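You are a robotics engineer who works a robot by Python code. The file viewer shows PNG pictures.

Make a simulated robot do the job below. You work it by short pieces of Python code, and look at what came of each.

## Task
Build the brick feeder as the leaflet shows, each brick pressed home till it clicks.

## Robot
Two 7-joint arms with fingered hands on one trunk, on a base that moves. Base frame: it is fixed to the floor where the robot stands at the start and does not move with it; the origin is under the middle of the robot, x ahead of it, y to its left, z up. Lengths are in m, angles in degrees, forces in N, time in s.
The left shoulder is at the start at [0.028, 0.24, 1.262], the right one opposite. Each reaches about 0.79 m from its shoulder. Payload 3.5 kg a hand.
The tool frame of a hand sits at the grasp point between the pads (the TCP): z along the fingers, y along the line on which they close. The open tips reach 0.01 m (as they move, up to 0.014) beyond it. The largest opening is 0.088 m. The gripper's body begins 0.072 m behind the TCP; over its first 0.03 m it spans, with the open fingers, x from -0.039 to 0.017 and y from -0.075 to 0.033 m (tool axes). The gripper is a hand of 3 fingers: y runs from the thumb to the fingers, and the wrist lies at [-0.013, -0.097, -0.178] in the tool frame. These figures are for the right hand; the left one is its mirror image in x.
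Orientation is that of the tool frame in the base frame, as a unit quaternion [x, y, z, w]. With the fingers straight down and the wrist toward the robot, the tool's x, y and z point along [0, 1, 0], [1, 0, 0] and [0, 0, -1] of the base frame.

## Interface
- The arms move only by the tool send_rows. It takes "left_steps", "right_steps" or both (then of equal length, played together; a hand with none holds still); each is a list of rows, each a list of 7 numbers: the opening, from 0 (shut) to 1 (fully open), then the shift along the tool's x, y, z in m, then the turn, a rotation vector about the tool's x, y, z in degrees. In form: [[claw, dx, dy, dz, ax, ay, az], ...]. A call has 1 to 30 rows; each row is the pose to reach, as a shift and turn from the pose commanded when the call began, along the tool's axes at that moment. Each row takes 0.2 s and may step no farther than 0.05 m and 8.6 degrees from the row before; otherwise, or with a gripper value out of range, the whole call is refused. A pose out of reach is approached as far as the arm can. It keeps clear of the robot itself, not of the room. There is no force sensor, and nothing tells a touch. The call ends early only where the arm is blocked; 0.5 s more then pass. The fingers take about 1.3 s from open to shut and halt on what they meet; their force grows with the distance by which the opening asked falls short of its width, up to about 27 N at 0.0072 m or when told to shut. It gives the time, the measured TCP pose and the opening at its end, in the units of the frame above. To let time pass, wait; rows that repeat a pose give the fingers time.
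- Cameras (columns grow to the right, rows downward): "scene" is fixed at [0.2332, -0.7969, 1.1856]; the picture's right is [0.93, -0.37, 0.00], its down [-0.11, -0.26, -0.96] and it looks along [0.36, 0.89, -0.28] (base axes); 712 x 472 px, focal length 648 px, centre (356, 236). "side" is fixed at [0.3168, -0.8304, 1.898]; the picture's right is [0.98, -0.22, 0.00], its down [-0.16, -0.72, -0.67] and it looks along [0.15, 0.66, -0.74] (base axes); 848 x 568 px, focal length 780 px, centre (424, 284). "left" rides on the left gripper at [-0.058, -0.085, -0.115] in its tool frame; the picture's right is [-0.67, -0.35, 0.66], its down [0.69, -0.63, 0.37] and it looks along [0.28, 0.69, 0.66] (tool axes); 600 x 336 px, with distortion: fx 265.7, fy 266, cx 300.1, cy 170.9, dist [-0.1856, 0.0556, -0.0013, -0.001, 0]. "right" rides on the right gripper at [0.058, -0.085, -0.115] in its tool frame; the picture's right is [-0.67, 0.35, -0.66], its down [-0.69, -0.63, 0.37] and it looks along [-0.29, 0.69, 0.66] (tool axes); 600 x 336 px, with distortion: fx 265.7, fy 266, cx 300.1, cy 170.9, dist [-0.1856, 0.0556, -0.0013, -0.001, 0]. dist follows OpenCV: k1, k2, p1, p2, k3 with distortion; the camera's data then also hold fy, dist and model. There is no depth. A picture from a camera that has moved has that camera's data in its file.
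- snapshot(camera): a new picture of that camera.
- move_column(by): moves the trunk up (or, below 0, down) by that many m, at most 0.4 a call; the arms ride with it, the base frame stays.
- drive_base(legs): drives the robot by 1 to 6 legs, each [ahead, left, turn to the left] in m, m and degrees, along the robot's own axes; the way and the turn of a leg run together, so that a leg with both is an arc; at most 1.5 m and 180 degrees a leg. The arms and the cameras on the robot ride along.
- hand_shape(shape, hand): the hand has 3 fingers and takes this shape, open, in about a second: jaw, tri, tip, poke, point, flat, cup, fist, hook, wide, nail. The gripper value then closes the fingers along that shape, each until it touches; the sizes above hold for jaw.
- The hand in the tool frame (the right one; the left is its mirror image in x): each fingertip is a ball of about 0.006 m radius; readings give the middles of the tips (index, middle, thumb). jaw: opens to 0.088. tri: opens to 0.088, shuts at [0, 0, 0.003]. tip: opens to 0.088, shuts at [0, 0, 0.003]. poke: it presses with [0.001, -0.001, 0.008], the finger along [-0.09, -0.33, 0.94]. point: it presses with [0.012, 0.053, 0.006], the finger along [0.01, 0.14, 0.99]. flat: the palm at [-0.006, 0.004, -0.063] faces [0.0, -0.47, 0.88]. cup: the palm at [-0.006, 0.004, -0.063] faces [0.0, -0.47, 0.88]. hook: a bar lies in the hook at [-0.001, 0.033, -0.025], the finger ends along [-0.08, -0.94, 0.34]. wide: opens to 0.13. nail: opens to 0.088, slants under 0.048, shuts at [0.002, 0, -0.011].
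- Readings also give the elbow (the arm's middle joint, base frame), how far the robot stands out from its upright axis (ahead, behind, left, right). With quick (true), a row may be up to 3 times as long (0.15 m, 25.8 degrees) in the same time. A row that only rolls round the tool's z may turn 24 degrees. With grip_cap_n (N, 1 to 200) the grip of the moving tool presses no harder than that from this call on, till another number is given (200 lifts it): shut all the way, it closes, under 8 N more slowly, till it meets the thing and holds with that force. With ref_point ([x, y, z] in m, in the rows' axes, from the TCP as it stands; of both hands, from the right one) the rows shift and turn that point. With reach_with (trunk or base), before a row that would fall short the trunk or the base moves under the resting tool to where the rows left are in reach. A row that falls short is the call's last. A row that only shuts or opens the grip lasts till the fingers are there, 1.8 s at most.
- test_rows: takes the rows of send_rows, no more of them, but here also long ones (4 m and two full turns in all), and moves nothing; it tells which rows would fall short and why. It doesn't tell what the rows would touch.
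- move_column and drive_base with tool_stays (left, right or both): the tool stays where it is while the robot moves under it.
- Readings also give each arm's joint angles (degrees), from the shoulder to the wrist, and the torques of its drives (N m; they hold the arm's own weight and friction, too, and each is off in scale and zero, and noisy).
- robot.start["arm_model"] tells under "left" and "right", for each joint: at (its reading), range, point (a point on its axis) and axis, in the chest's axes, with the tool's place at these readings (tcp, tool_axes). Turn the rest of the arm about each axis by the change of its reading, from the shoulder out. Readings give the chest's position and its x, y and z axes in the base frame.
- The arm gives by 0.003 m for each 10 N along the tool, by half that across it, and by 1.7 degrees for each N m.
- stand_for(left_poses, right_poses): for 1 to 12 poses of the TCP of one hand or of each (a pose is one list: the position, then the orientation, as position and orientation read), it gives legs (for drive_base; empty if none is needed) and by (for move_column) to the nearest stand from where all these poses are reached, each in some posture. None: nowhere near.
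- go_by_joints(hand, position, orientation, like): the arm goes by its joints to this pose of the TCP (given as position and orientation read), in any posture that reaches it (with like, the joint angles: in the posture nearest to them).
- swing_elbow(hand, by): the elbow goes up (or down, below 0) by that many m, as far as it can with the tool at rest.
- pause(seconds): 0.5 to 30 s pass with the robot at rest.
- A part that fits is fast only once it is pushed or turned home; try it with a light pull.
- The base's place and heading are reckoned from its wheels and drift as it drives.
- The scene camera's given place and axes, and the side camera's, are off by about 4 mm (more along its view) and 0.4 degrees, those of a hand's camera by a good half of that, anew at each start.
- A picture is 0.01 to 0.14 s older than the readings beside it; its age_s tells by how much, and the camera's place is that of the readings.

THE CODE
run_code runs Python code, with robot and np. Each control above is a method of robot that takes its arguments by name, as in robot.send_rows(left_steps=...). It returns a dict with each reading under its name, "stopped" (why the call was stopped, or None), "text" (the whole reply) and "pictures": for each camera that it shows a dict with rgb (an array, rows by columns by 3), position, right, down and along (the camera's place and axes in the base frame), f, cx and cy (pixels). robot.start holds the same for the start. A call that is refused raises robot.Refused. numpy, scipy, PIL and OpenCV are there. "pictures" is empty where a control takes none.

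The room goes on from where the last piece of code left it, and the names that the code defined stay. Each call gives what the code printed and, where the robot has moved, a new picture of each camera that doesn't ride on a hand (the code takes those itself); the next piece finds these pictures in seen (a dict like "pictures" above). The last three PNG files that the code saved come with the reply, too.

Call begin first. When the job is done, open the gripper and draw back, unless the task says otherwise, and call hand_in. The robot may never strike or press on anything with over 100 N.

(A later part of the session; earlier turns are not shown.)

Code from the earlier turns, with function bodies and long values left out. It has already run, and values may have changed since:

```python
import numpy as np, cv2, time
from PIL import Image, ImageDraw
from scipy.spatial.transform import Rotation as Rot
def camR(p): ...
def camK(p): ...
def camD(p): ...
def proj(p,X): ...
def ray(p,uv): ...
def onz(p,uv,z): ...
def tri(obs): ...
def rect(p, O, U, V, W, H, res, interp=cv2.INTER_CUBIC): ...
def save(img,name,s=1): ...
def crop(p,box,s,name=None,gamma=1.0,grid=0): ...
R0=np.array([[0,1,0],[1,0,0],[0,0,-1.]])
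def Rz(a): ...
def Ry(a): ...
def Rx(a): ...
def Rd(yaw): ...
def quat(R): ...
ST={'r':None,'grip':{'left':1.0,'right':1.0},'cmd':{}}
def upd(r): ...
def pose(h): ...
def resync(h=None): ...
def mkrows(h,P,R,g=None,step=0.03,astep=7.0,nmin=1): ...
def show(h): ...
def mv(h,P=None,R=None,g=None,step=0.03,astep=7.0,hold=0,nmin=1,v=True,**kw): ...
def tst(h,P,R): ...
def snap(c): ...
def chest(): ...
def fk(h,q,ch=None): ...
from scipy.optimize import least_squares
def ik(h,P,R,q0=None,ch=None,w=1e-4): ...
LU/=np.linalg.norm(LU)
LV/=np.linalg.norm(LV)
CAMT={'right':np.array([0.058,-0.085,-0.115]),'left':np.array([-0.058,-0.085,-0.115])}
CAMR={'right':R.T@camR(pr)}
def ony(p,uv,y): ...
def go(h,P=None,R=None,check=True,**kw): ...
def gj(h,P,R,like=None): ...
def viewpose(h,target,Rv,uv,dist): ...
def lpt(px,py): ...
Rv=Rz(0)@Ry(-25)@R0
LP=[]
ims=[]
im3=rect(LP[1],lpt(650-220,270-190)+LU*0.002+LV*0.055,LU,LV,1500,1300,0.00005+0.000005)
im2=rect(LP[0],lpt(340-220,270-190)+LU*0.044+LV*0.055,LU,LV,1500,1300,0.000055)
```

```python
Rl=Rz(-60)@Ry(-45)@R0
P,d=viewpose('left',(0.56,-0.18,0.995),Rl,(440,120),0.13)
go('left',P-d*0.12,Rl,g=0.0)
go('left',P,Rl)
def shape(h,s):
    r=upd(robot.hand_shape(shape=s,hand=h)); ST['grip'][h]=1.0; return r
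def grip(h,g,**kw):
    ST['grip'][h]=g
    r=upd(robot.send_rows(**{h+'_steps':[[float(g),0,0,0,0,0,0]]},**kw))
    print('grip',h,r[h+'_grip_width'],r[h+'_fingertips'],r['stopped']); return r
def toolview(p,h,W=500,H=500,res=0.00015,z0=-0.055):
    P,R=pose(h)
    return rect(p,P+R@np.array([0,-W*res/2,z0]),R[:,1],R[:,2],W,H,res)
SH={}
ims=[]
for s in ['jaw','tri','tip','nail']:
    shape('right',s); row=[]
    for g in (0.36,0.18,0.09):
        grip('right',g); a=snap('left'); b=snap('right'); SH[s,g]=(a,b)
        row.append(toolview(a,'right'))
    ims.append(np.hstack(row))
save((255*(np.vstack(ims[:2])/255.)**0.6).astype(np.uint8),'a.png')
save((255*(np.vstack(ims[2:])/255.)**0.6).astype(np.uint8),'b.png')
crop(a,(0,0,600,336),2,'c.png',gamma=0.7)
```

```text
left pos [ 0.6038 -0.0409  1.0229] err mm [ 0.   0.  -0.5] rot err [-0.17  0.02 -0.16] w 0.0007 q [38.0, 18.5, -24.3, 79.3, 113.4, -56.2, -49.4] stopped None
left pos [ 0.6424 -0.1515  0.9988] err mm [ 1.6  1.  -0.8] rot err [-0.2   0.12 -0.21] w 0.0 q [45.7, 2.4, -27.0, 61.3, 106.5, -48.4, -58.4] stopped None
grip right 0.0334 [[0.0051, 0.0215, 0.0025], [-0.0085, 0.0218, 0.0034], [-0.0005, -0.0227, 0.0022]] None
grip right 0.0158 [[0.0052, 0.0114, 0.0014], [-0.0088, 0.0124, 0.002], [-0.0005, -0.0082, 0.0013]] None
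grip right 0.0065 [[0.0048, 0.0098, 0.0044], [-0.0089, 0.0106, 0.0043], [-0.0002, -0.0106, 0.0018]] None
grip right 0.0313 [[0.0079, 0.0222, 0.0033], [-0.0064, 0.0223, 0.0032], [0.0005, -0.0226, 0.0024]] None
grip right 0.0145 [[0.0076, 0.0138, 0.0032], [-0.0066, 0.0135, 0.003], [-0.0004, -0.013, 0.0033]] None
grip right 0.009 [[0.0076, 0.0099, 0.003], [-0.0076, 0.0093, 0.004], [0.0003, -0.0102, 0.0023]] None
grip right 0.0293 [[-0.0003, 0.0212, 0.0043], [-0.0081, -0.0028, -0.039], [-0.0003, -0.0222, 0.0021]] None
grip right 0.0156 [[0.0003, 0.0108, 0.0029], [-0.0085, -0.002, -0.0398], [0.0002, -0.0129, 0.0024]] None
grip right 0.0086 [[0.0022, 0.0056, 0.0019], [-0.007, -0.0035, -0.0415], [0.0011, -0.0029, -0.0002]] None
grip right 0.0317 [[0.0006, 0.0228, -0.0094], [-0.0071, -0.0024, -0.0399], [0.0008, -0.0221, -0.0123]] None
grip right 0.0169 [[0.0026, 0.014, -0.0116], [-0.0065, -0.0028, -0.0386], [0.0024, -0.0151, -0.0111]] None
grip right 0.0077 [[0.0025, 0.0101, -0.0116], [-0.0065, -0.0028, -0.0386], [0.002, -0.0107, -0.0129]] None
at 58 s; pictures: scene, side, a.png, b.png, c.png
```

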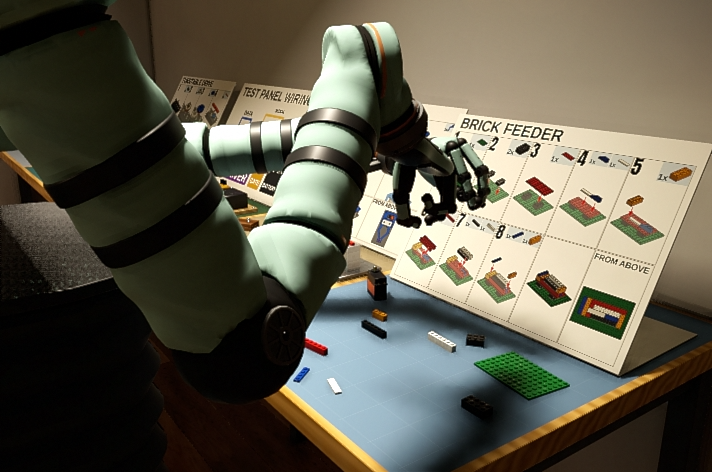

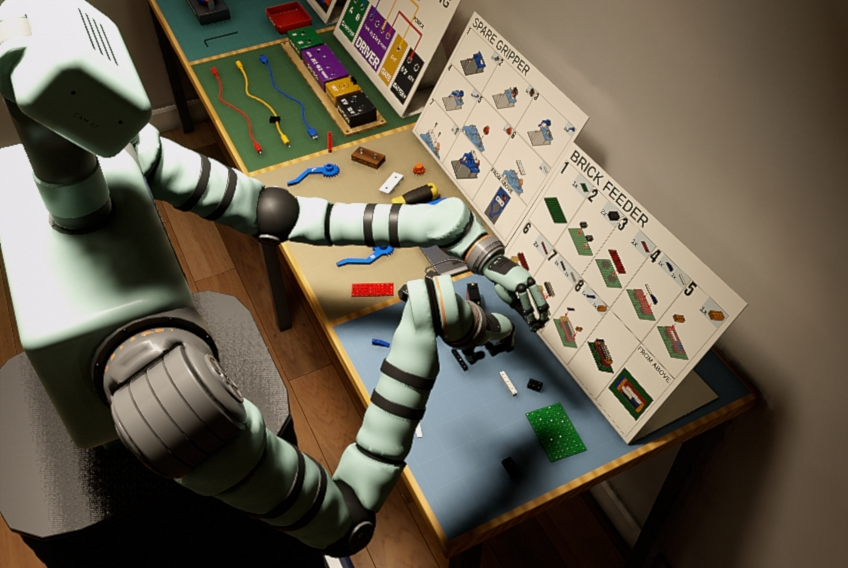

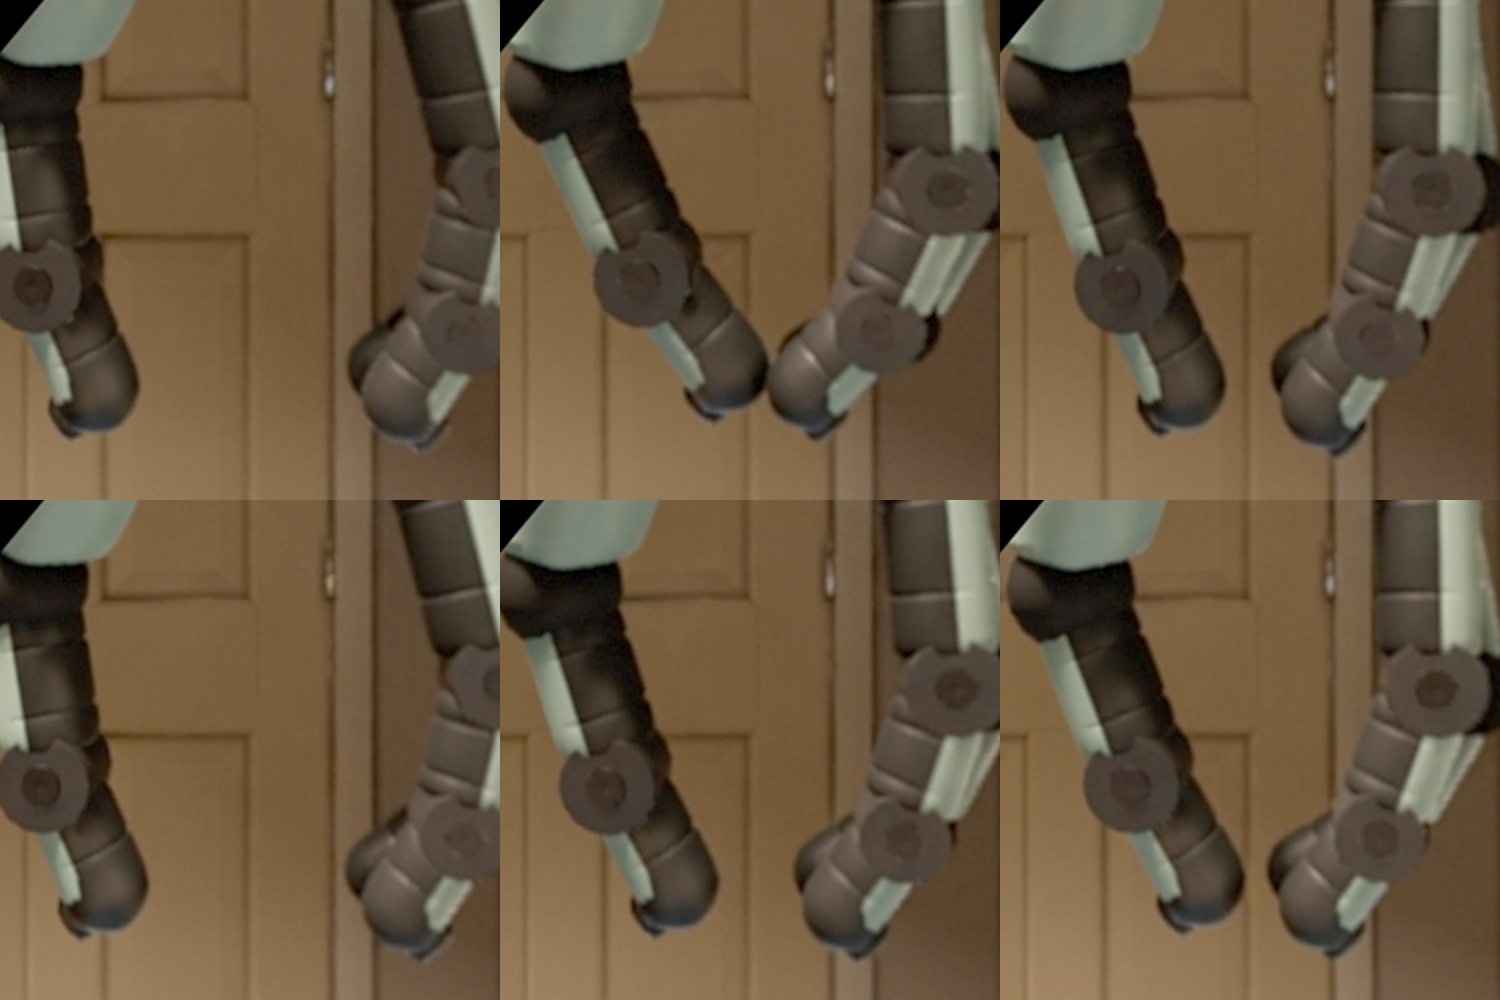

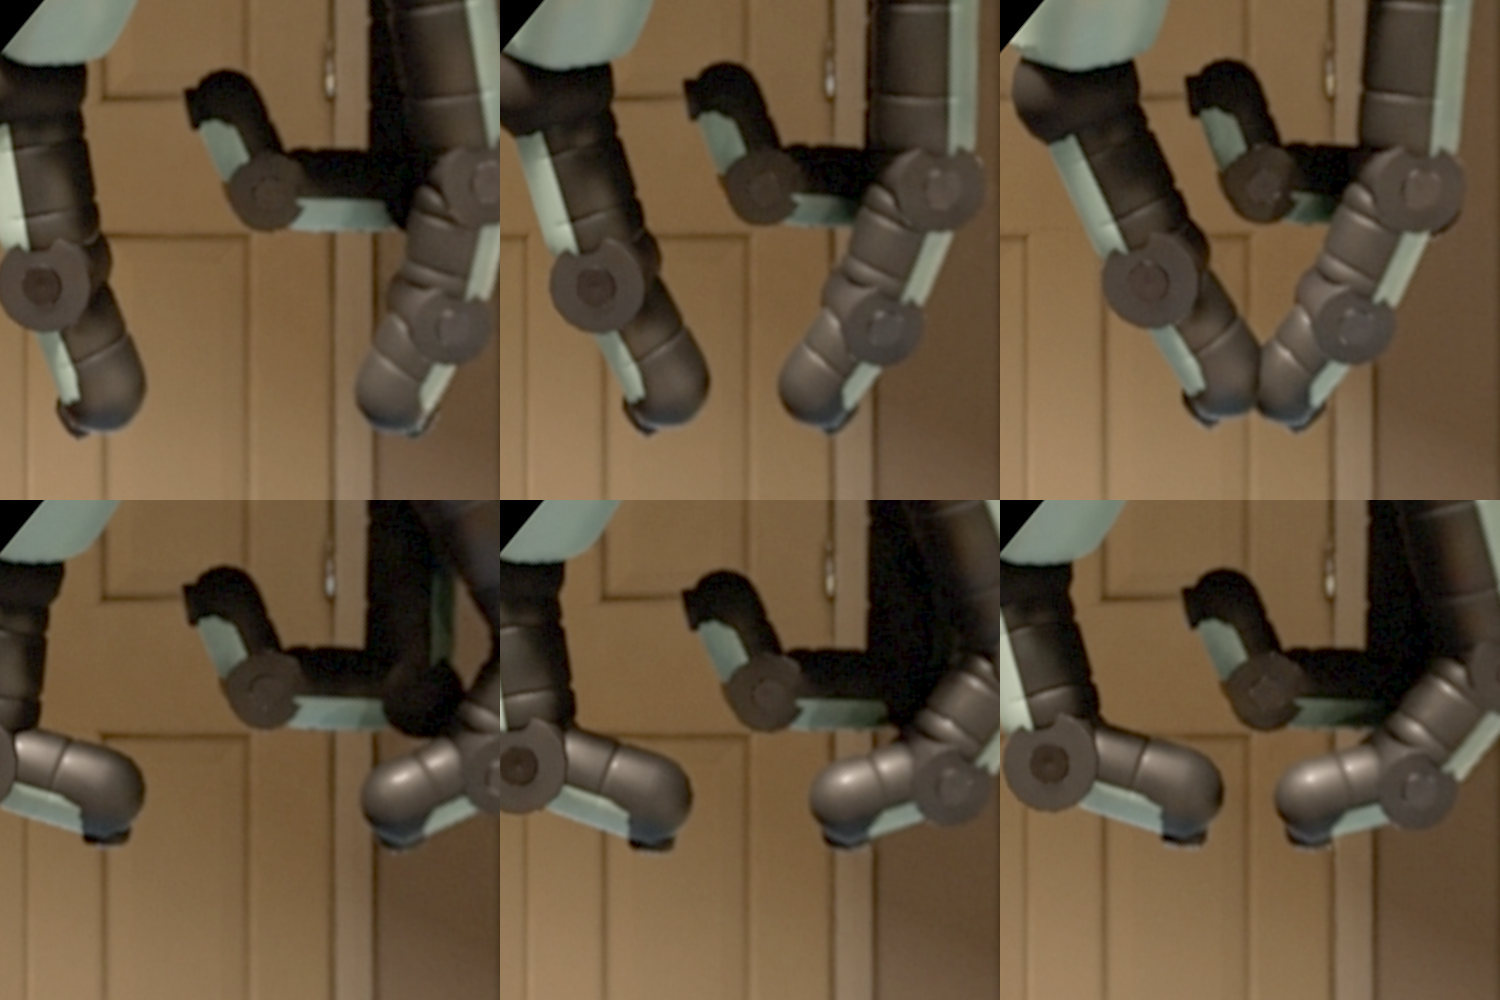

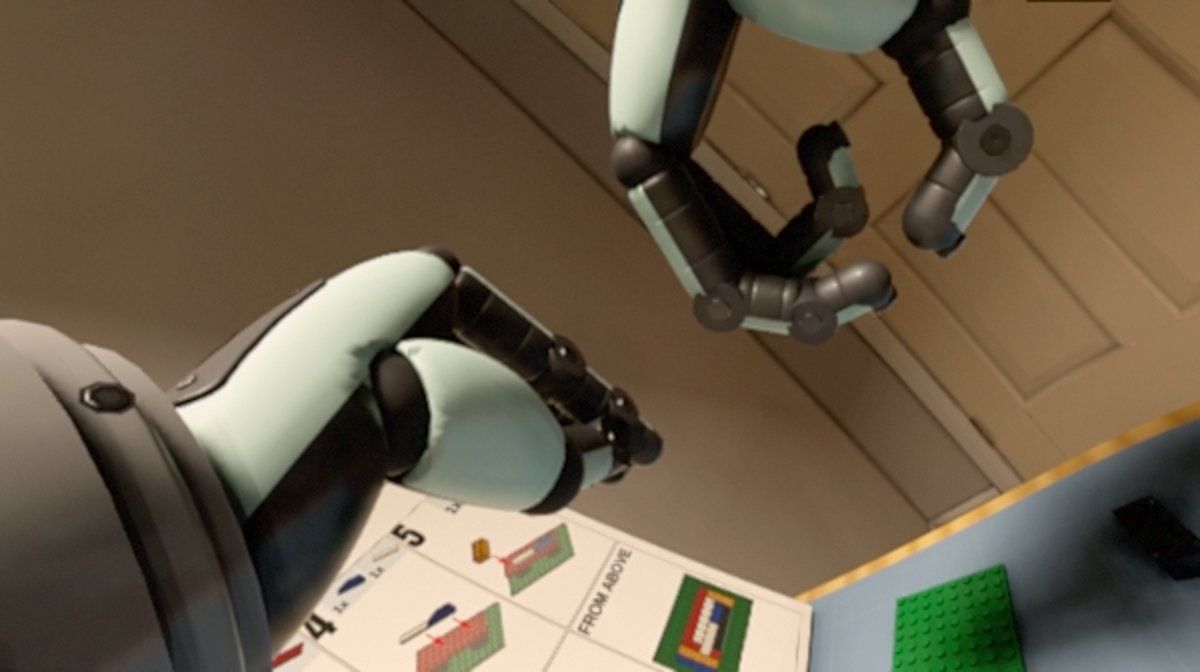

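```python
go('left',P-d*0.14,Rl)
go('left',(0.50,0.15,1.05),Rd(14))
shape('right','tri'); grip('right',0.5)
CAL=[]
for P_,yaw in [((0.665,-0.23,0.90),7),((0.665,-0.23,0.85),7),((0.65,-0.28,0.85),7),((0.65,-0.26,0.86),35),((0.65,-0.26,0.86),-20)]:
    go('right',P_,Rd(yaw),hold=1); CAL.append(snap('right'))
crop(CAL[1],(0,0,600,336),3,'a.png',grid=20)
crop(CAL[2],(0,0,600,336),3,'b.png',grid=20)
```

```text
left pos [ 0.5986 -0.0213  1.0282] err mm [1.  1.  0.8] rot err [-0.2   0.12 -0.21] w 0.0 q [37.2, 20.3, -22.4, 80.5, 115.0, -58.9, -48.4] stopped None
left pos [0.5017 0.1506 1.0492] err mm [ 1.7  0.6 -0.8] rot err [-0.23 -0.11 -0.03] w 0.0 q [40.0, 43.7, -28.2, 120.1, 74.3, -118.4, 90.4] stopped None
grip right 0.0433 [[0.0066, 0.0272, 0.0029], [-0.0075, 0.0277, 0.0037], [-0.0003, -0.029, 0.0021]] None
right pos [ 0.6643 -0.2314  0.901 ] err mm [-0.7 -1.4  1. ] rot err [ 0.32  0.02 -0.19] w 0.0436 q [26.3, 22.1, -16.5, 93.7, 37.0, -92.0, 59.8] stopped None
right pos [ 0.6648 -0.2319  0.85  ] err mm [-0.2 -1.9  0. ] rot err [ 0.32  0.02 -0.11] w 0.0436 q [24.7, 21.7, -19.7, 86.6, 31.2, -80.6, 57.4] stopped None
right pos [ 0.6508 -0.2822  0.8516] err mm [ 0.8 -2.2  1.6] rot err [ 0.32  0.02 -0.11] w 0.0436 q [18.6, 27.2, -16.5, 93.2, 35.3, -80.0, 54.5] stopped None
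right pos [ 0.6498 -0.2625  0.8616] err mm [-0.2 -2.5  1.6] rot err [ 0.1  -0.31 -0.03] w 0.0436 q [22.6, 35.8, -22.1, 90.3, 56.2, -68.3, 23.8] stopped None
right pos [ 0.6504 -0.2601  0.8619] err mm [ 0.4 -0.1  1.9] rot err [ 0.23 -0.12 -0.2 ] w 0.0436 q [21.9, 13.0, -13.1, 90.8, 19.0, -100.0, 83.3] stopped None
at 74 s; pictures: scene, side, a.png, b.png
```

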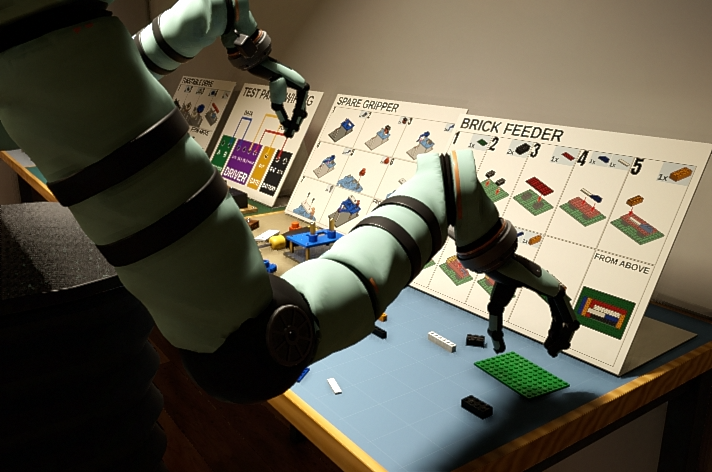

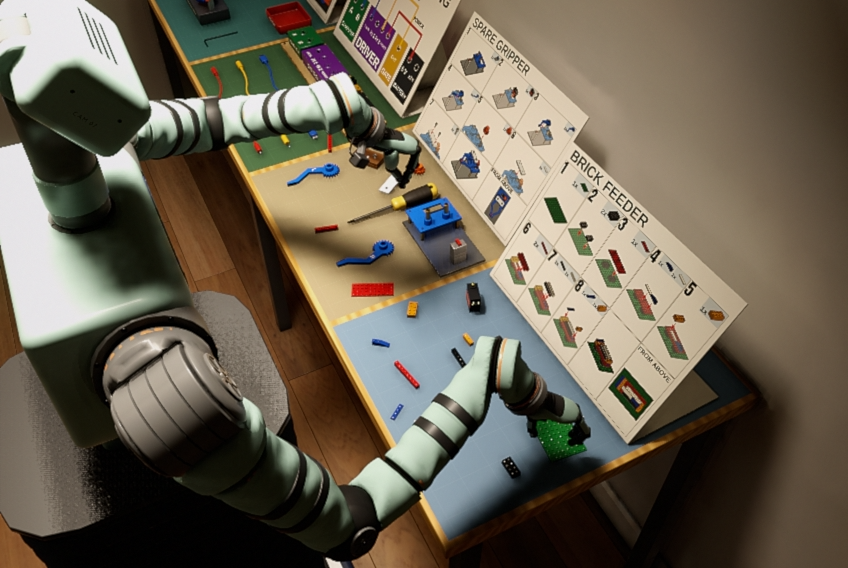

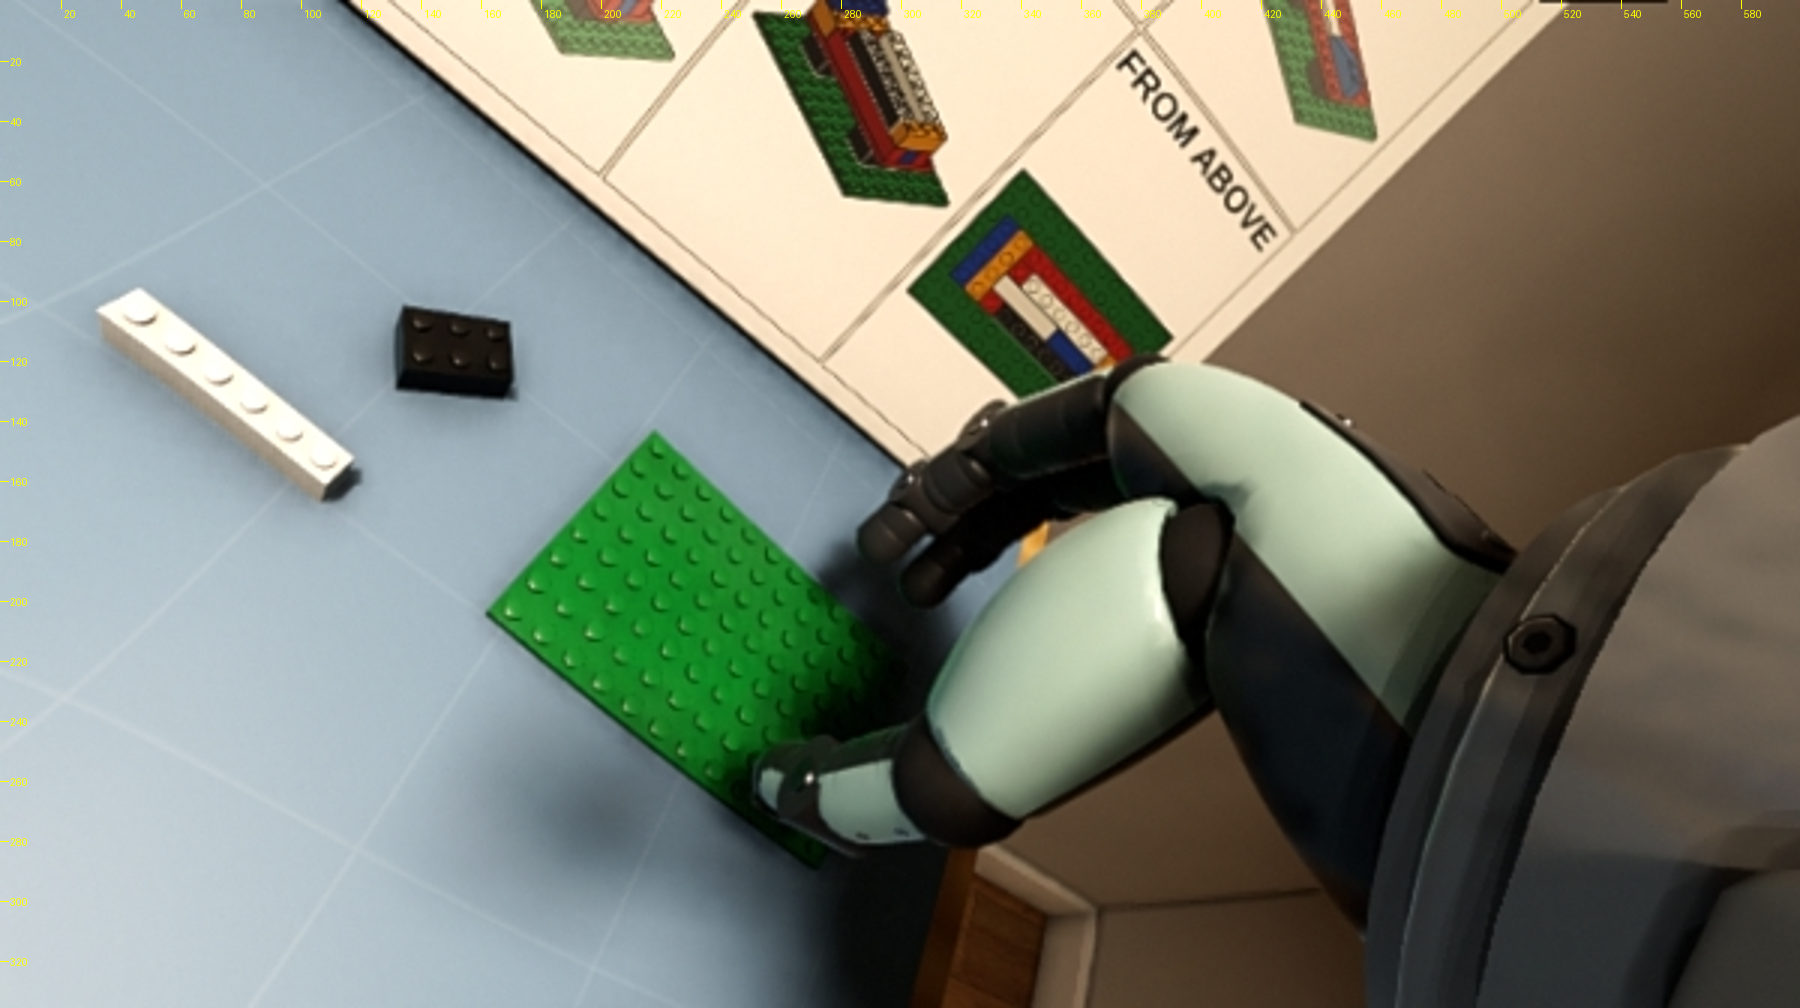

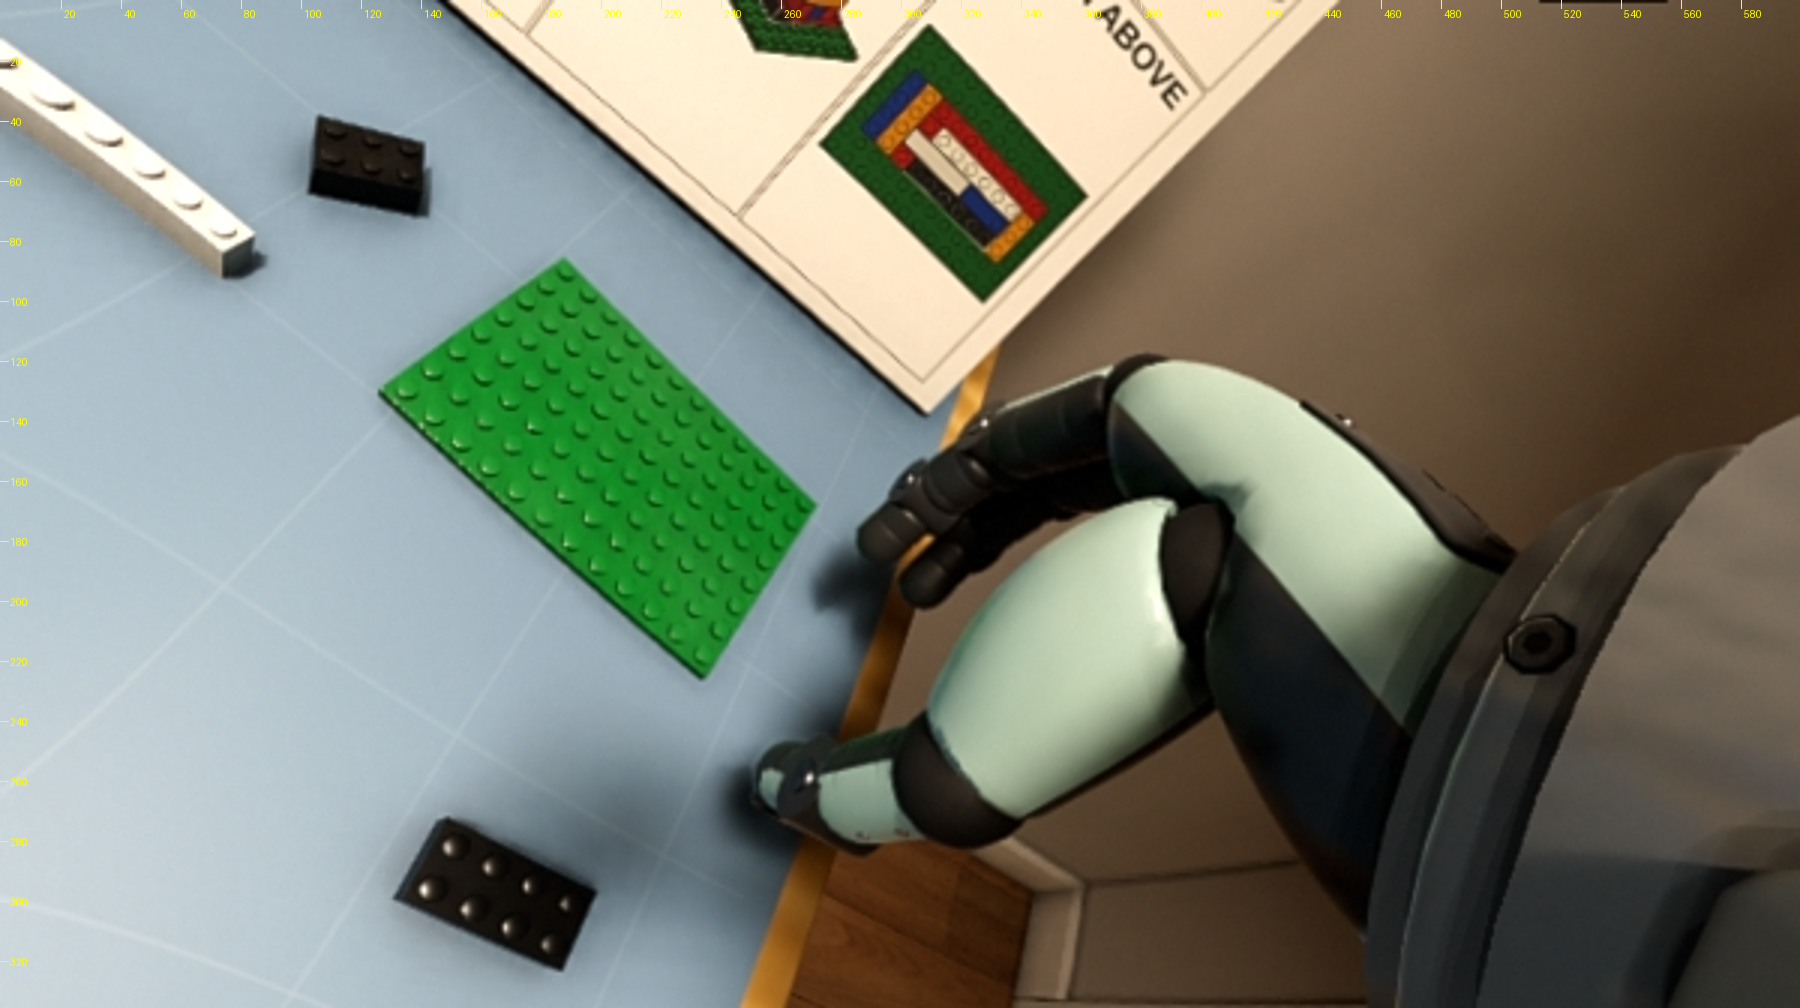

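```python
lib3 = r'''
from scipy.ndimage import map_coordinates, gaussian_filter
from scipy.spatial import ConvexHull
def Tm(R,t):
    T=np.eye(4); T[:3,:3]=R; T[:3,3]=t; return T
def app(T,X): return X@T[:3,:3].T+T[:3,3]
inv=np.linalg.inv
class Blk:
    # pose block; perturbation (mm,deg) in parent's axes about own origin
    def __init__(s,T,sig=(0,0,0,0,0,0),parent=None,name=''):
        s.T0=T.copy(); s.x=np.zeros(6); s.sig=np.array(sig,float); s.parent=parent; s.name=name
    def T(s):
        T=s.T0.copy()
        if s.x.any():
            T[:3,:3]=Rot.from_rotvec(s.x[3:],degrees=True).as_matrix()@s.T0[:3,:3]; T[:3,3]=s.T0[:3,3]+s.x[:3]*1e-3
        return T
    def W(s): return s.T() if s.parent is None else s.parent.W()@s.T()
    def bake(s): s.T0=s.T(); s.x=np.zeros(6); return s
    def chain(s): return [s]+([] if s.parent is None else s.parent.chain())
class Part:
    def __init__(s,name,nx,ny,h,col,kind='brick'):
        s.name=name;s.nx=nx;s.ny=ny;s.h=h*1e-3;s.col=col;s.kind=kind
        a=nx*0.004-0.0001;b=ny*0.004-0.0001
        if kind=='slope': prof=[(-a,0),(a,0),(a,s.h),(0.0,s.h),(-a,0.0017)]
        else: prof=[(-a,0),(a,0),(a,s.h),(-a,s.h)]
        s.setprof(prof,b)
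        st=[((i-(nx-1)/2)*0.008,(j-(ny-1)/2)*0.008,s.h) for i in range(nx) for j in range(ny)]
        if kind=='tile': st=[]
        if kind=='slope': st=[x for x in st if x[0]>0]
        s.studs=np.array(st).reshape(-1,3)
    def setprof(s,prof,b):
        n=len(prof); s.V=np.array([(x,-b,z) for x,z in prof]+[(x,b,z) for x,z in prof])
        N=[];Dd=[]
        for k in range(n):
            d=np.array(prof[(k+1)%n])-np.array(prof[k]); nn=np.array([d[1],0,-d[0]]); nn/=np.linalg.norm(nn); N.append(nn); Dd.append(nn@s.V[k])
        N+=[np.array([0,-1.,0]),np.array([0,1.,0])]; Dd+=[b,b]
        s.N=np.array(N); s.D=np.array(Dd); s.E=[]
        for k in range(n):
            s.E+=[(k,(k+1)%n,k,n),(n+k,n+(k+1)%n,k,n+1),(k,n+k,k,(k-1)%n)]
    def hits(s,c,X,m=0.0,body=True):
        # segment c->X (object frame) blocked?
        d=X-c; out=np.zeros(len(X),bool)
        if body:
            den=d@s.N.T; num=(s.D+m-s.N@c)[None,:]
            with np.errstate(all='ignore'): t=num/den
            t0=np.where(den<0,t,-1e9).max(1); t1=np.where(den>0,t,1e9).min(1)
            out|=(t0<t1)&(t0<1)&(t1>0)
        if len(s.studs):
            for hh in (0.0004,0.001,0.0017):
                t=(s.h+hh-c[2])/d[:,2]; Q=c+d*t[:,None]
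                dd=np.linalg.norm(Q[:,None,:2]-s.studs[None,:,:2],axis=2).min(1)
                out|=(dd<0.0024+max(m,0.0003))&(t<1)&(t>0)
        return out
def colmask(img,col):
    f=img.astype(float)+4; R,G,B=f[...,0],f[...,1],f[...,2]; Sm=R+G+B
    sg=lambda x:1/(1+np.exp(-np.clip(x,-30,30)))
    if col=='green': return sg((G/Sm-0.47)/0.025)
    if col=='red': return sg((R/Sm-0.55)/0.04)*sg((0.48-G/R)/0.05)
    if col=='blue': return sg((B/Sm-0.48)/0.02)
    if col=='orange': return sg((0.16-B/Sm)/0.025)*sg((G/R-0.42)/0.05)*sg((0.95-G/R)/0.05)
    if col=='black': return sg((50-np.maximum(np.maximum(R,G),B))/8)
    if col=='white': return sg((R/B-0.99)/0.03)*sg((B/Sm-0.22)/0.02)*sg((Sm-180)/30)
HE={h:Blk(Tm(CAMR[h],CAMT[h])) for h in('left','right')}
for h in HE:
    U,_,Vt=np.linalg.svd(HE[h].T0[:3,:3]); HE[h].T0[:3,:3]=U@Vt
class View:
    def __init__(s,p,sig=None):
        s.p=p; s.cam=p['cam']; s.img=p['rgb'].astype(float); s.masks={}; s.excl=[]
        if s.cam in HE:
            s.tool=Blk(Tm(p['tR'],p['tp']),sig or (1,1,1,.2,.2,.2))
        else:
            U,_,Vt=np.linalg.svd(camR(p)); s.tool=Blk(Tm(U@Vt,p['position']),sig or (5,5,5,.4,.4,.4))
    def W(s): return s.tool.W()@HE[s.cam].T() if s.cam in HE else s.tool.W()
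    def pic(s):
        T=s.W(); q=dict(s.p); q.update(position=T[:3,3],right=T[:3,0],down=T[:3,1],along=T[:3,2]); return q
    def mask(s,c):
        if c not in s.masks: s.masks[c]=colmask(s.p['rgb'],c)
        return s.masks[c]
def fingerballs(T,tips,h='right'):
    B=[]
    nail=tips[2][2]<-0.006
    for k,t in enumerate(tips):
        sy=-1 if k==2 else 1
        if nail and k!=1: pts=[np.array(t)+np.array([0,sy*0.94,-0.33])*l for l in np.arange(0,0.022,0.004)]; pts+=[pts[-1]+np.array([0,sy*(0.2 if k==2 else 0.7),-0.95 if k==2 else -0.7])*l for l in np.arange(0.004,0.05,0.004)]
        else: pts=[np.array(t)+np.array([0,sy*0.48,-0.87])*l for l in np.arange(0,0.05,0.004)]
        B+=pts
    return app(T,np.array(B))
def samples(v,part,blk,scene,balls=None,spacing=1.5,crease=True):
    q=v.pic(); Tw=blk.W(); c=app(inv(Tw),q['position']); 
    fr=(part.N@c-part.D)/np.linalg.norm(c)
    X=[];Tn=[];sil=[];eid=[]
    for k,(a,b,f1,f2) in enumerate(part.E):
        if fr[f1]<=0 and fr[f2]<=0: continue
        isil=(fr[f1]>0)!=(fr[f2]>0)
        if not isil and (not crease or min(fr[f1],fr[f2])<0.1): continue
        A,Bv=part.V[a],part.V[b]; uv=proj(q,app(Tw,np.array([A,Bv]))); L=np.linalg.norm(uv[1]-uv[0])
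        if not(3.5<L<3000): continue
        n=max(1,int((L-3)/spacing)); t=(1.5+(np.arange(n)+0.5)/n*(L-3))/L
        X.append(A+t[:,None]*(Bv-A)); Tn.append(np.tile((Bv-A)/np.linalg.norm(Bv-A),(n,1))); sil+=[isil]*n; eid+=[k]*n
    if not X: return None
    X=np.vstack(X);Tn=np.vstack(Tn);sil=np.array(sil);eid=np.array(eid)
    Xw=app(Tw,X); uv=proj(q,Xw); t2=proj(q,app(Tw,X+Tn*1e-4))-uv; t2/=np.linalg.norm(t2,axis=1)[:,None]
    n2=np.c_[t2[:,1],-t2[:,0]]; cen=proj(q,app(Tw,X+(part.V.mean(0)-X)*0.02)); n2*=np.where(((uv-cen)*n2).sum(1)<0,-1,1)[:,None]
    H,W=v.img.shape[:2]; Xc=(Xw-q['position'])@camR(q)
    ok=(uv[:,0]>5)&(uv[:,0]<W-6)&(uv[:,1]>5)&(uv[:,1]<H-6)&(Xc[:,2]>0.45*np.linalg.norm(Xc,axis=1))
    ok&=~part.hits(c,X,body=False)
    for p2,b2 in scene:
        if b2 is blk: continue
        Ti=inv(b2.W()); dd=q['position']-Xw; dd/=np.linalg.norm(dd,axis=1)[:,None]
        c2=app(Ti,q['position'])
        ok&=~p2.hits(c2,app(Ti,Xw+dd*0.0025),m=0.0006)
    if balls is None and v.cam in HE: balls=fingerballs(v.tool.W(),v.p['tips'])
    elif v.cam in HE: balls=np.vstack([balls,fingerballs(v.tool.W(),v.p['tips'])])
    if balls is not None:
        d=Xw-q['position']; L=np.linalg.norm(d,axis=1); d/=L[:,None]; b=balls-q['position']
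        t=d@b.T; dist=np.sqrt(np.maximum((b*b).sum(1)[None]-t*t,0))
        ok&=~((dist<0.0078)&((t<L[:,None]+0.002)|(part.col=='black'))).any(1)
    if v.cam=='right': ok&=~((uv[:,0]>305)&(uv[:,1]>160))
    if v.cam=='left': ok&=~((uv[:,0]<295)&(uv[:,1]>150))
    for x0,y0,x1,y1 in v.excl: ok&=~((uv[:,0]>x0)&(uv[:,0]<x1)&(uv[:,1]>y0)&(uv[:,1]<y1))
    if ok.sum()==0: return None
    return dict(X=X[ok],uv=uv[ok],n=n2[ok],t=t2[ok],sil=sil[ok],eid=eid[ok])
def profile(img,sm,ss):
    P=sm['uv'][:,None,None,:]+ss[None,:,None,None]*sm['n'][:,None,None,:]+np.array([-0.7,0,0.7])[None,None,:,None]*sm['t'][:,None,None,:]
    n=len(sm['uv']); mx=P[...,0].reshape(n,-1).astype(np.float32); my=P[...,1].reshape(n,-1).astype(np.float32)
    o=cv2.remap(img.astype(np.float32),mx,my,cv2.INTER_CUBIC,borderMode=cv2.BORDER_REPLICATE)
    return o.reshape(n,len(ss),3,-1).mean(2)
def measure(v,part,sm,rng,mode):
    ds=0.125; ss=np.arange(-rng-2.5,rng+2.5+1e-6,ds); n=len(sm['uv']); ar=np.arange(n)
    m=profile(v.mask(part.col),sm,ss)[...,0]; mid=np.abs(ss)<=rng
    if mode=='mask':
        k=np.r_[np.ones(12),0,-np.ones(12)]/12
        g=np.array([np.correlate(x,k,'same') for x in m]); g[:,~mid]=0; g*=np.exp(-0.5*(ss/(1.5*rng))**2)
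        i=g.argmax(1); w=np.clip(g[ar,i]*1.5-0.3,0,1)*sm['sil']; return ss[i],w
    c=profile(v.img,sm,ss); g=np.zeros(c.shape[:2]); g[:,4:-4]=np.linalg.norm(c[:,8:]-c[:,:-8],axis=2)
    g=gaussian_filter(g,(0,1.5)); g2=g.copy(); g2[:,~mid]=0; i=g2.argmax(1)
    pk=(g[ar,i]>=g[ar,i-1])&(g[ar,i]>=g[ar,i+1])
    # centroid around the peak
    off=np.arange(-8,9); gg=g[ar[:,None],i[:,None]+off]; gg=np.maximum(gg-0.5*g[ar,i][:,None],0)
    s=ss[i]+ds*(gg*off).sum(1)/(gg.sum(1)+1e-9)
    w=np.clip((g[ar,i]-8)/30,0,1)*pk*(np.maximum(m[ar,i-10],m[ar,i-18])>0.4)*np.where(sm['sil'],1,0.6)
    return s,w
def fit(items,scene=None,stages=(('mask',6),('mask',3),('grad',1.25),('grad',1.0)),extra=None,xblks=(),balls=None,sig=0.6,v=True,crease=True):
    # items: (view,part,blk)
    blks=list(xblks)
    for vw,pt,b in items:
        for x in b.chain()+vw.tool.chain()+([HE[vw.cam]] if vw.cam in HE else []):
            if x.sig.any() and not any(x is y for y in blks): blks.append(x)
    idx=[(b,k) for b in blks for k in range(6) if b.sig[k]>0]; sg=np.array([b.sig[k] for b,k in idx])
    def setx(x):
        for (b,k),val in zip(idx,x): b.x[k]=val
    for mode,rng in stages:
        obs=[]
        for vw,pt,b in items:
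            sc=[(p2,b2) for v2,p2,b2 in items if v2 is vw]+list(scene or [])
            sm=samples(vw,pt,b,sc,None if balls is None else balls(vw),crease=crease)
            if sm is None: continue
            s,w=measure(vw,pt,sm,rng,mode); k=w>0.05
            if k.sum()==0: continue
            obs.append((vw,pt,b,sm['X'][k],(sm['uv']+s[:,None]*sm['n'])[k],sm['n'][k],w[k],sm['eid'][k]))
        c=0.8 if mode=='mask' else 0.35
        def parts_():
            out=[];cache={}
            for vw,pt,b,X,uv,n,w,_ in obs:
                if id(vw) not in cache: cache[id(vw)]=vw.pic()
                out.append(((proj(cache[id(vw)],app(b.W(),X))-uv)*n).sum(1))
            return out
        def f(x):
            setx(x); r=[]
            for e,o in zip(parts_(),obs): r.append(np.sign(e)*c*np.sqrt(np.log1p((e/c)**2)+1e-18)*np.sqrt(o[6])/sig)
            r.append(x/sg)
            if extra is not None: r.append(np.ravel(extra()))
            return np.concatenate(r)
        x0=np.array([b.x[k] for b,k in idx])
        if len(x0):
            sol=least_squares(f,x0+1e-4,method='trf',max_nfev=12,diff_step=None,x_scale=1.0); setx(sol.x)
            try:
                sd=np.sqrt(np.diag(inv(sol.jac.T@sol.jac)))
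                for b in blks: b.sd=np.zeros(6)
                for (b,k),val in zip(idx,sd): b.sd[k]=val
            except Exception: pass
    E=parts_()
    if v: print('; '.join(f"{o[0].cam[:2]}{o[0].p['id']}/{o[1].name} n={len(e)} mad={np.median(np.abs(e)):.2f} mean={np.median(e):+.2f}" for e,o in zip(E,obs)))
    fit.obs=obs; fit.E=E
def overlay(vw,scene,box=None,s=6,name=None,gamma=0.7,pts=True,pad=18,studs=False):
    q=vw.pic(); H,W=vw.img.shape[:2]
    if box is None:
        uv=np.vstack([proj(q,app(b.W(),p.V)) for p,b in scene]); box=(max(0,int(uv[:,0].min())-pad),max(0,int(uv[:,1].min())-pad),min(W,int(uv[:,0].max())+pad),min(H,int(uv[:,1].max())+pad))
    im=crop(q,box,s,gamma=gamma,grid=20); d=ImageDraw.Draw(im)
    f=lambda uv:[((u-box[0]+0.5)*s,(v-box[1]+0.5)*s) for u,v in uv]
    for p,b in scene:
        Tw=b.W(); c=app(inv(Tw),q['position']); fr=p.N@c-p.D
        for a,bb,f1,f2 in p.E:
            if fr[f1]>0 or fr[f2]>0:
                X=p.V[a]+np.linspace(0,1,8)[:,None]*(p.V[bb]-p.V[a]); d.line(f(proj(q,app(Tw,X))),fill=(255,0,255) if p.col!='red' else (0,255,255),width=1)
        if studs:
            an=np.linspace(0,2*np.pi,17)
            for st in p.studs: d.line(f(proj(q,app(Tw,st+np.c_[0.0024*np.cos(an),0.0024*np.sin(an),0*an+0.0017]))),fill=(255,255,255),width=1)
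    if pts and hasattr(fit,'obs'):
        for o in fit.obs:
            if o[0] is vw:
                for x,y in f(o[4]): d.ellipse([x-1,y-1,x+1,y+1],fill=(255,255,0))
    if name: im.save(name)
    return im
def yawof(T): return np.degrees(np.arctan2(T[1,0],T[0,0]))
def desc(T): return f"xyz mm {np.round(T[:3,3]*1000,2)} rpy {np.round(Rot.from_matrix(T[:3,:3]).as_euler('xyz',degrees=True),2)}"
def cat(ims,name,vert=False):
    W=max(i.width for i in ims) if vert else sum(i.width for i in ims); H=sum(i.height for i in ims) if vert else max(i.height for i in ims)
    o=Image.new('RGB',(W,H)); k=0
    for i in ims: o.paste(i,(0,k) if vert else (k,0)); k+=i.height if vert else i.width
    o.save(name)
'''
open('lib3.py','w').write(lib3); exec(lib3)
PT={'base':Part('base',12,8,3.2,'green'),'k1':Part('k1',3,2,9.6,'black'),'k2':Part('k2',3,2,9.6,'black'),'k24':Part('k24',4,2,9.6,'black'),
'rp':Part('rp',10,4,3.2,'red'),'slope':Part('slope',4,1,9.6,'blue','slope'),'tile':Part('tile',4,1,3.2,'white','tile'),'o24':Part('o24',4,2,9.6,'orange'),
'r1':Part('r1',8,1,9.6,'red'),'r2':Part('r2',8,1,9.6,'red'),'k16':Part('k16',6,1,9.6,'black'),'w16':Part('w16',6,1,9.6,'white'),'bp':Part('bp',4,1,3.2,'blue'),'o13':Part('o13',3,1,9.6,'orange')}
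V=[View(p) for p in CAL]
q=V[2].pic()
ZT=0.805
c=onz(q,[(126,129),(187,86),(271,168),(234,223)],ZT+0.0032); print(c,np.linalg.norm(np.diff(np.vstack([c,c[:1]]),axis=0),axis=1))
print(onz(q,[(105.5,38),(141,47),(139.5,60),(104,52)],ZT+0.0096))
print(onz(q,[(149,272),(198,297),(187,322),(136,295)],ZT+0.0096))
print(onz(V[1].pic(),[(32,103),(46,96),(117,153),(107,160)],ZT+0.0096))
```

```text
[[ 0.6359 -0.1789  0.8082]
 [ 0.6961 -0.171   0.8082]
 [ 0.7079 -0.2615  0.8082]
 [ 0.6487 -0.2687  0.8082]] [0.0608 0.0913 0.0596 0.0906]
[[ 0.6626 -0.1194  0.8146]
 [ 0.6807 -0.1328  0.8146]
 [ 0.6725 -0.1421  0.8146]
 [ 0.6549 -0.129   0.8146]]
[[ 0.5884 -0.2506  0.8146]
 [ 0.5962 -0.2794  0.8146]
 [ 0.5826 -0.2832  0.8146]
 [ 0.5762 -0.2539  0.8146]]
[[ 0.6167 -0.0975  0.8146]
 [ 0.6238 -0.096   0.8146]
 [ 0.6325 -0.141   0.8146]
 [ 0.6257 -0.1414  0.8146]]
at 74 s; pictures: none, as the robot has not moved
```

```python
print(tri([(V[1].pic(),(162,204)),(V[2].pic(),(126,130))]))
print(tri([(V[1].pic(),(218,143)),(V[2].pic(),(187,86))]))
cat([crop(CAL[0],(60,90,330,336),3,grid=20),crop(CAL[3],(60,90,330,336),3,grid=20)],'a.png')
cat([crop(CAL[4],(60,60,330,306),3,grid=20)],'b.png')
```

```text
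(array([ 0.6368, -0.1781,  0.8044]), [array([ 0.6, -0.3]), array([-0.6,  0.2])])
(array([ 0.6993, -0.1694,  0.8044]), [array([ 0.1, -0. ]), array([-0.1,  0. ])])
at 74 s; pictures: a.png, b.png
```

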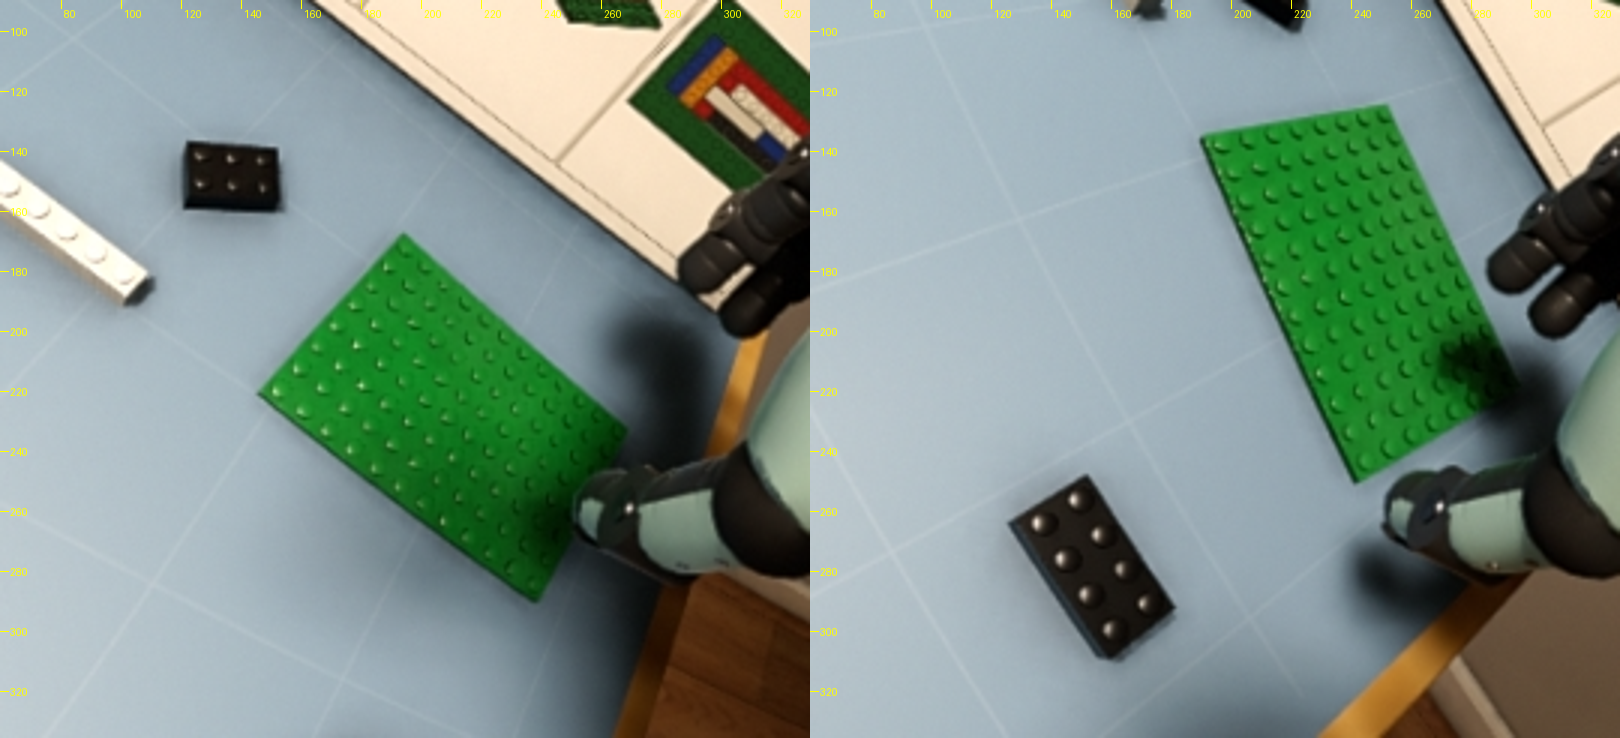

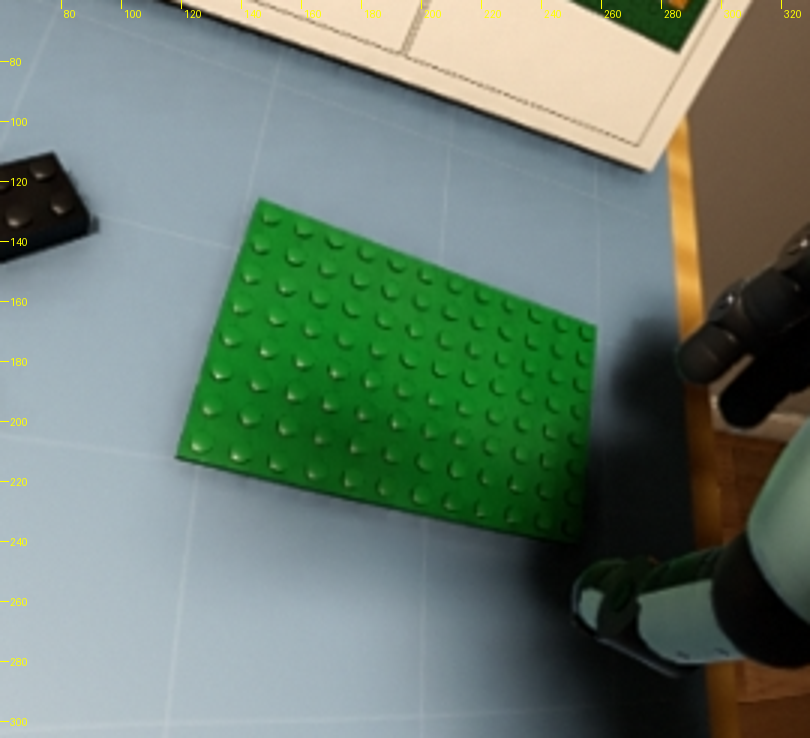

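```python
ZT=0.800
TAB=Blk(Tm(np.eye(3),[0,0,ZT]),(0,0,5,0,0,0))
def ontable(x,y,yaw,parent=TAB,s=8): return Blk(Tm(Rz(yaw),[x,y,0]),(s,s,0,0,0,s),parent=parent)
def fromcorners(q,uv,h,parent=TAB):
    c=onz(q,uv,parent.W()[2,3]+h); m=c.mean(0); d=(c[1]-c[0])+(c[2]-c[3])
    return ontable(m[0],m[1],np.degrees(np.arctan2(d[1],d[0])),parent)
B={}
B['base']=fromcorners(V[2].pic(),[(187,86),(271,168),(234,223),(126,129)],0.0032)
B['k1']=fromcorners(V[2].pic(),[(105.5,38),(141,47),(139.5,60),(104,52)],0.0096)
B['k24']=fromcorners(V[2].pic(),[(149,272),(198,297),(187,322),(136,295)],0.0096)
B['w16']=fromcorners(V[1].pic(),[(46,96),(117,153),(107,160),(32,103)],0.0096)
HE['right'].sig=np.array([2.5,2.5,2.5,.3,.3,.3])
items=[(v,PT[k],B[k]) for v in V for k in B]
t=time.time(); fit(items,stages=(('mask',7),('mask',4),('mask',2),('grad',1.25),('grad',1.0))); print(time.time()-t)
print('TAB',TAB.x,TAB.sd,'HE',HE['right'].x,HE['right'].sd)
for v in V: print(v.tool.x)
for k in B: print(k,desc(B[k].W()))
sc=[(PT[k],B[k]) for k in B]
overlay(V[1],sc,box=(20,80,320,300),s=6,name='a.png')
overlay(V[2],sc,box=(80,20,300,336),s=5,name='b.png')
```

```text
ri32/base n=208 mad=0.05 mean=-0.00; ri32/k1 n=67 mad=0.22 mean=+0.15; ri32/w16 n=151 mad=0.15 mean=-0.14; ri33/base n=216 mad=0.07 mean=+0.01; ri33/k1 n=92 mad=0.24 mean=+0.22; ri33/w16 n=199 mad=0.15 mean=-0.13; ri34/base n=329 mad=0.15 mean=-0.03; ri34/k1 n=83 mad=0.31 mean=+0.26; ri34/k24 n=113 mad=0.16 mean=+0.15; ri34/w16 n=202 mad=0.15 mean=-0.14; ri35/base n=274 mad=0.17 mean=-0.02; ri35/k1 n=57 mad=0.30 mean=+0.27; ri35/k24 n=101 mad=0.11 mean=+0.11; ri35/w16 n=112 mad=0.13 mean=-0.10; ri36/base n=253 mad=0.07 mean=-0.03; ri36/k1 n=99 mad=0.23 mean=+0.22; ri36/k24 n=45 mad=0.17 mean=-0.03; ri36/w16 n=165 mad=0.11 mean=-0.11
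20.143008708953857
TAB [ 0.      0.     -1.5719  0.      0.      0.    ] [0.     0.     2.2728 0.     0.     0.    ] HE [-0.3772 -0.757  -0.3978  0.2707 -0.2872 -0.0254] [1.2927 1.2676 2.2383 0.1085 0.1137 0.2844]
[ 0.4526 -0.2897 -0.2364 -0.0585 -0.0175  0.0839]
[ 0.6964  0.2722  0.5203 -0.0435 -0.0505  0.0334]
[-0.0362 -0.3745  0.3336 -0.0969  0.0945  0.0085]
[-0.3786 -0.0482 -0.2591  0.0226 -0.0392 -0.0818]
[-0.6895  0.557  -0.2954  0.1111  0.0749 -0.0234]
base xyz mm [ 675.65 -221.72  798.43] rpy [  0.     0.   -82.26]
k1 xyz mm [ 669.9  -129.68  798.43] rpy [  0.    0.  -37.1]
k24 xyz mm [ 585.18 -270.39  798.43] rpy [  0.     0.   -74.16]
w16 xyz mm [ 626.46 -117.17  798.43] rpy [  0.     0.   -78.29]
at 74 s; pictures: a.png, b.png
```

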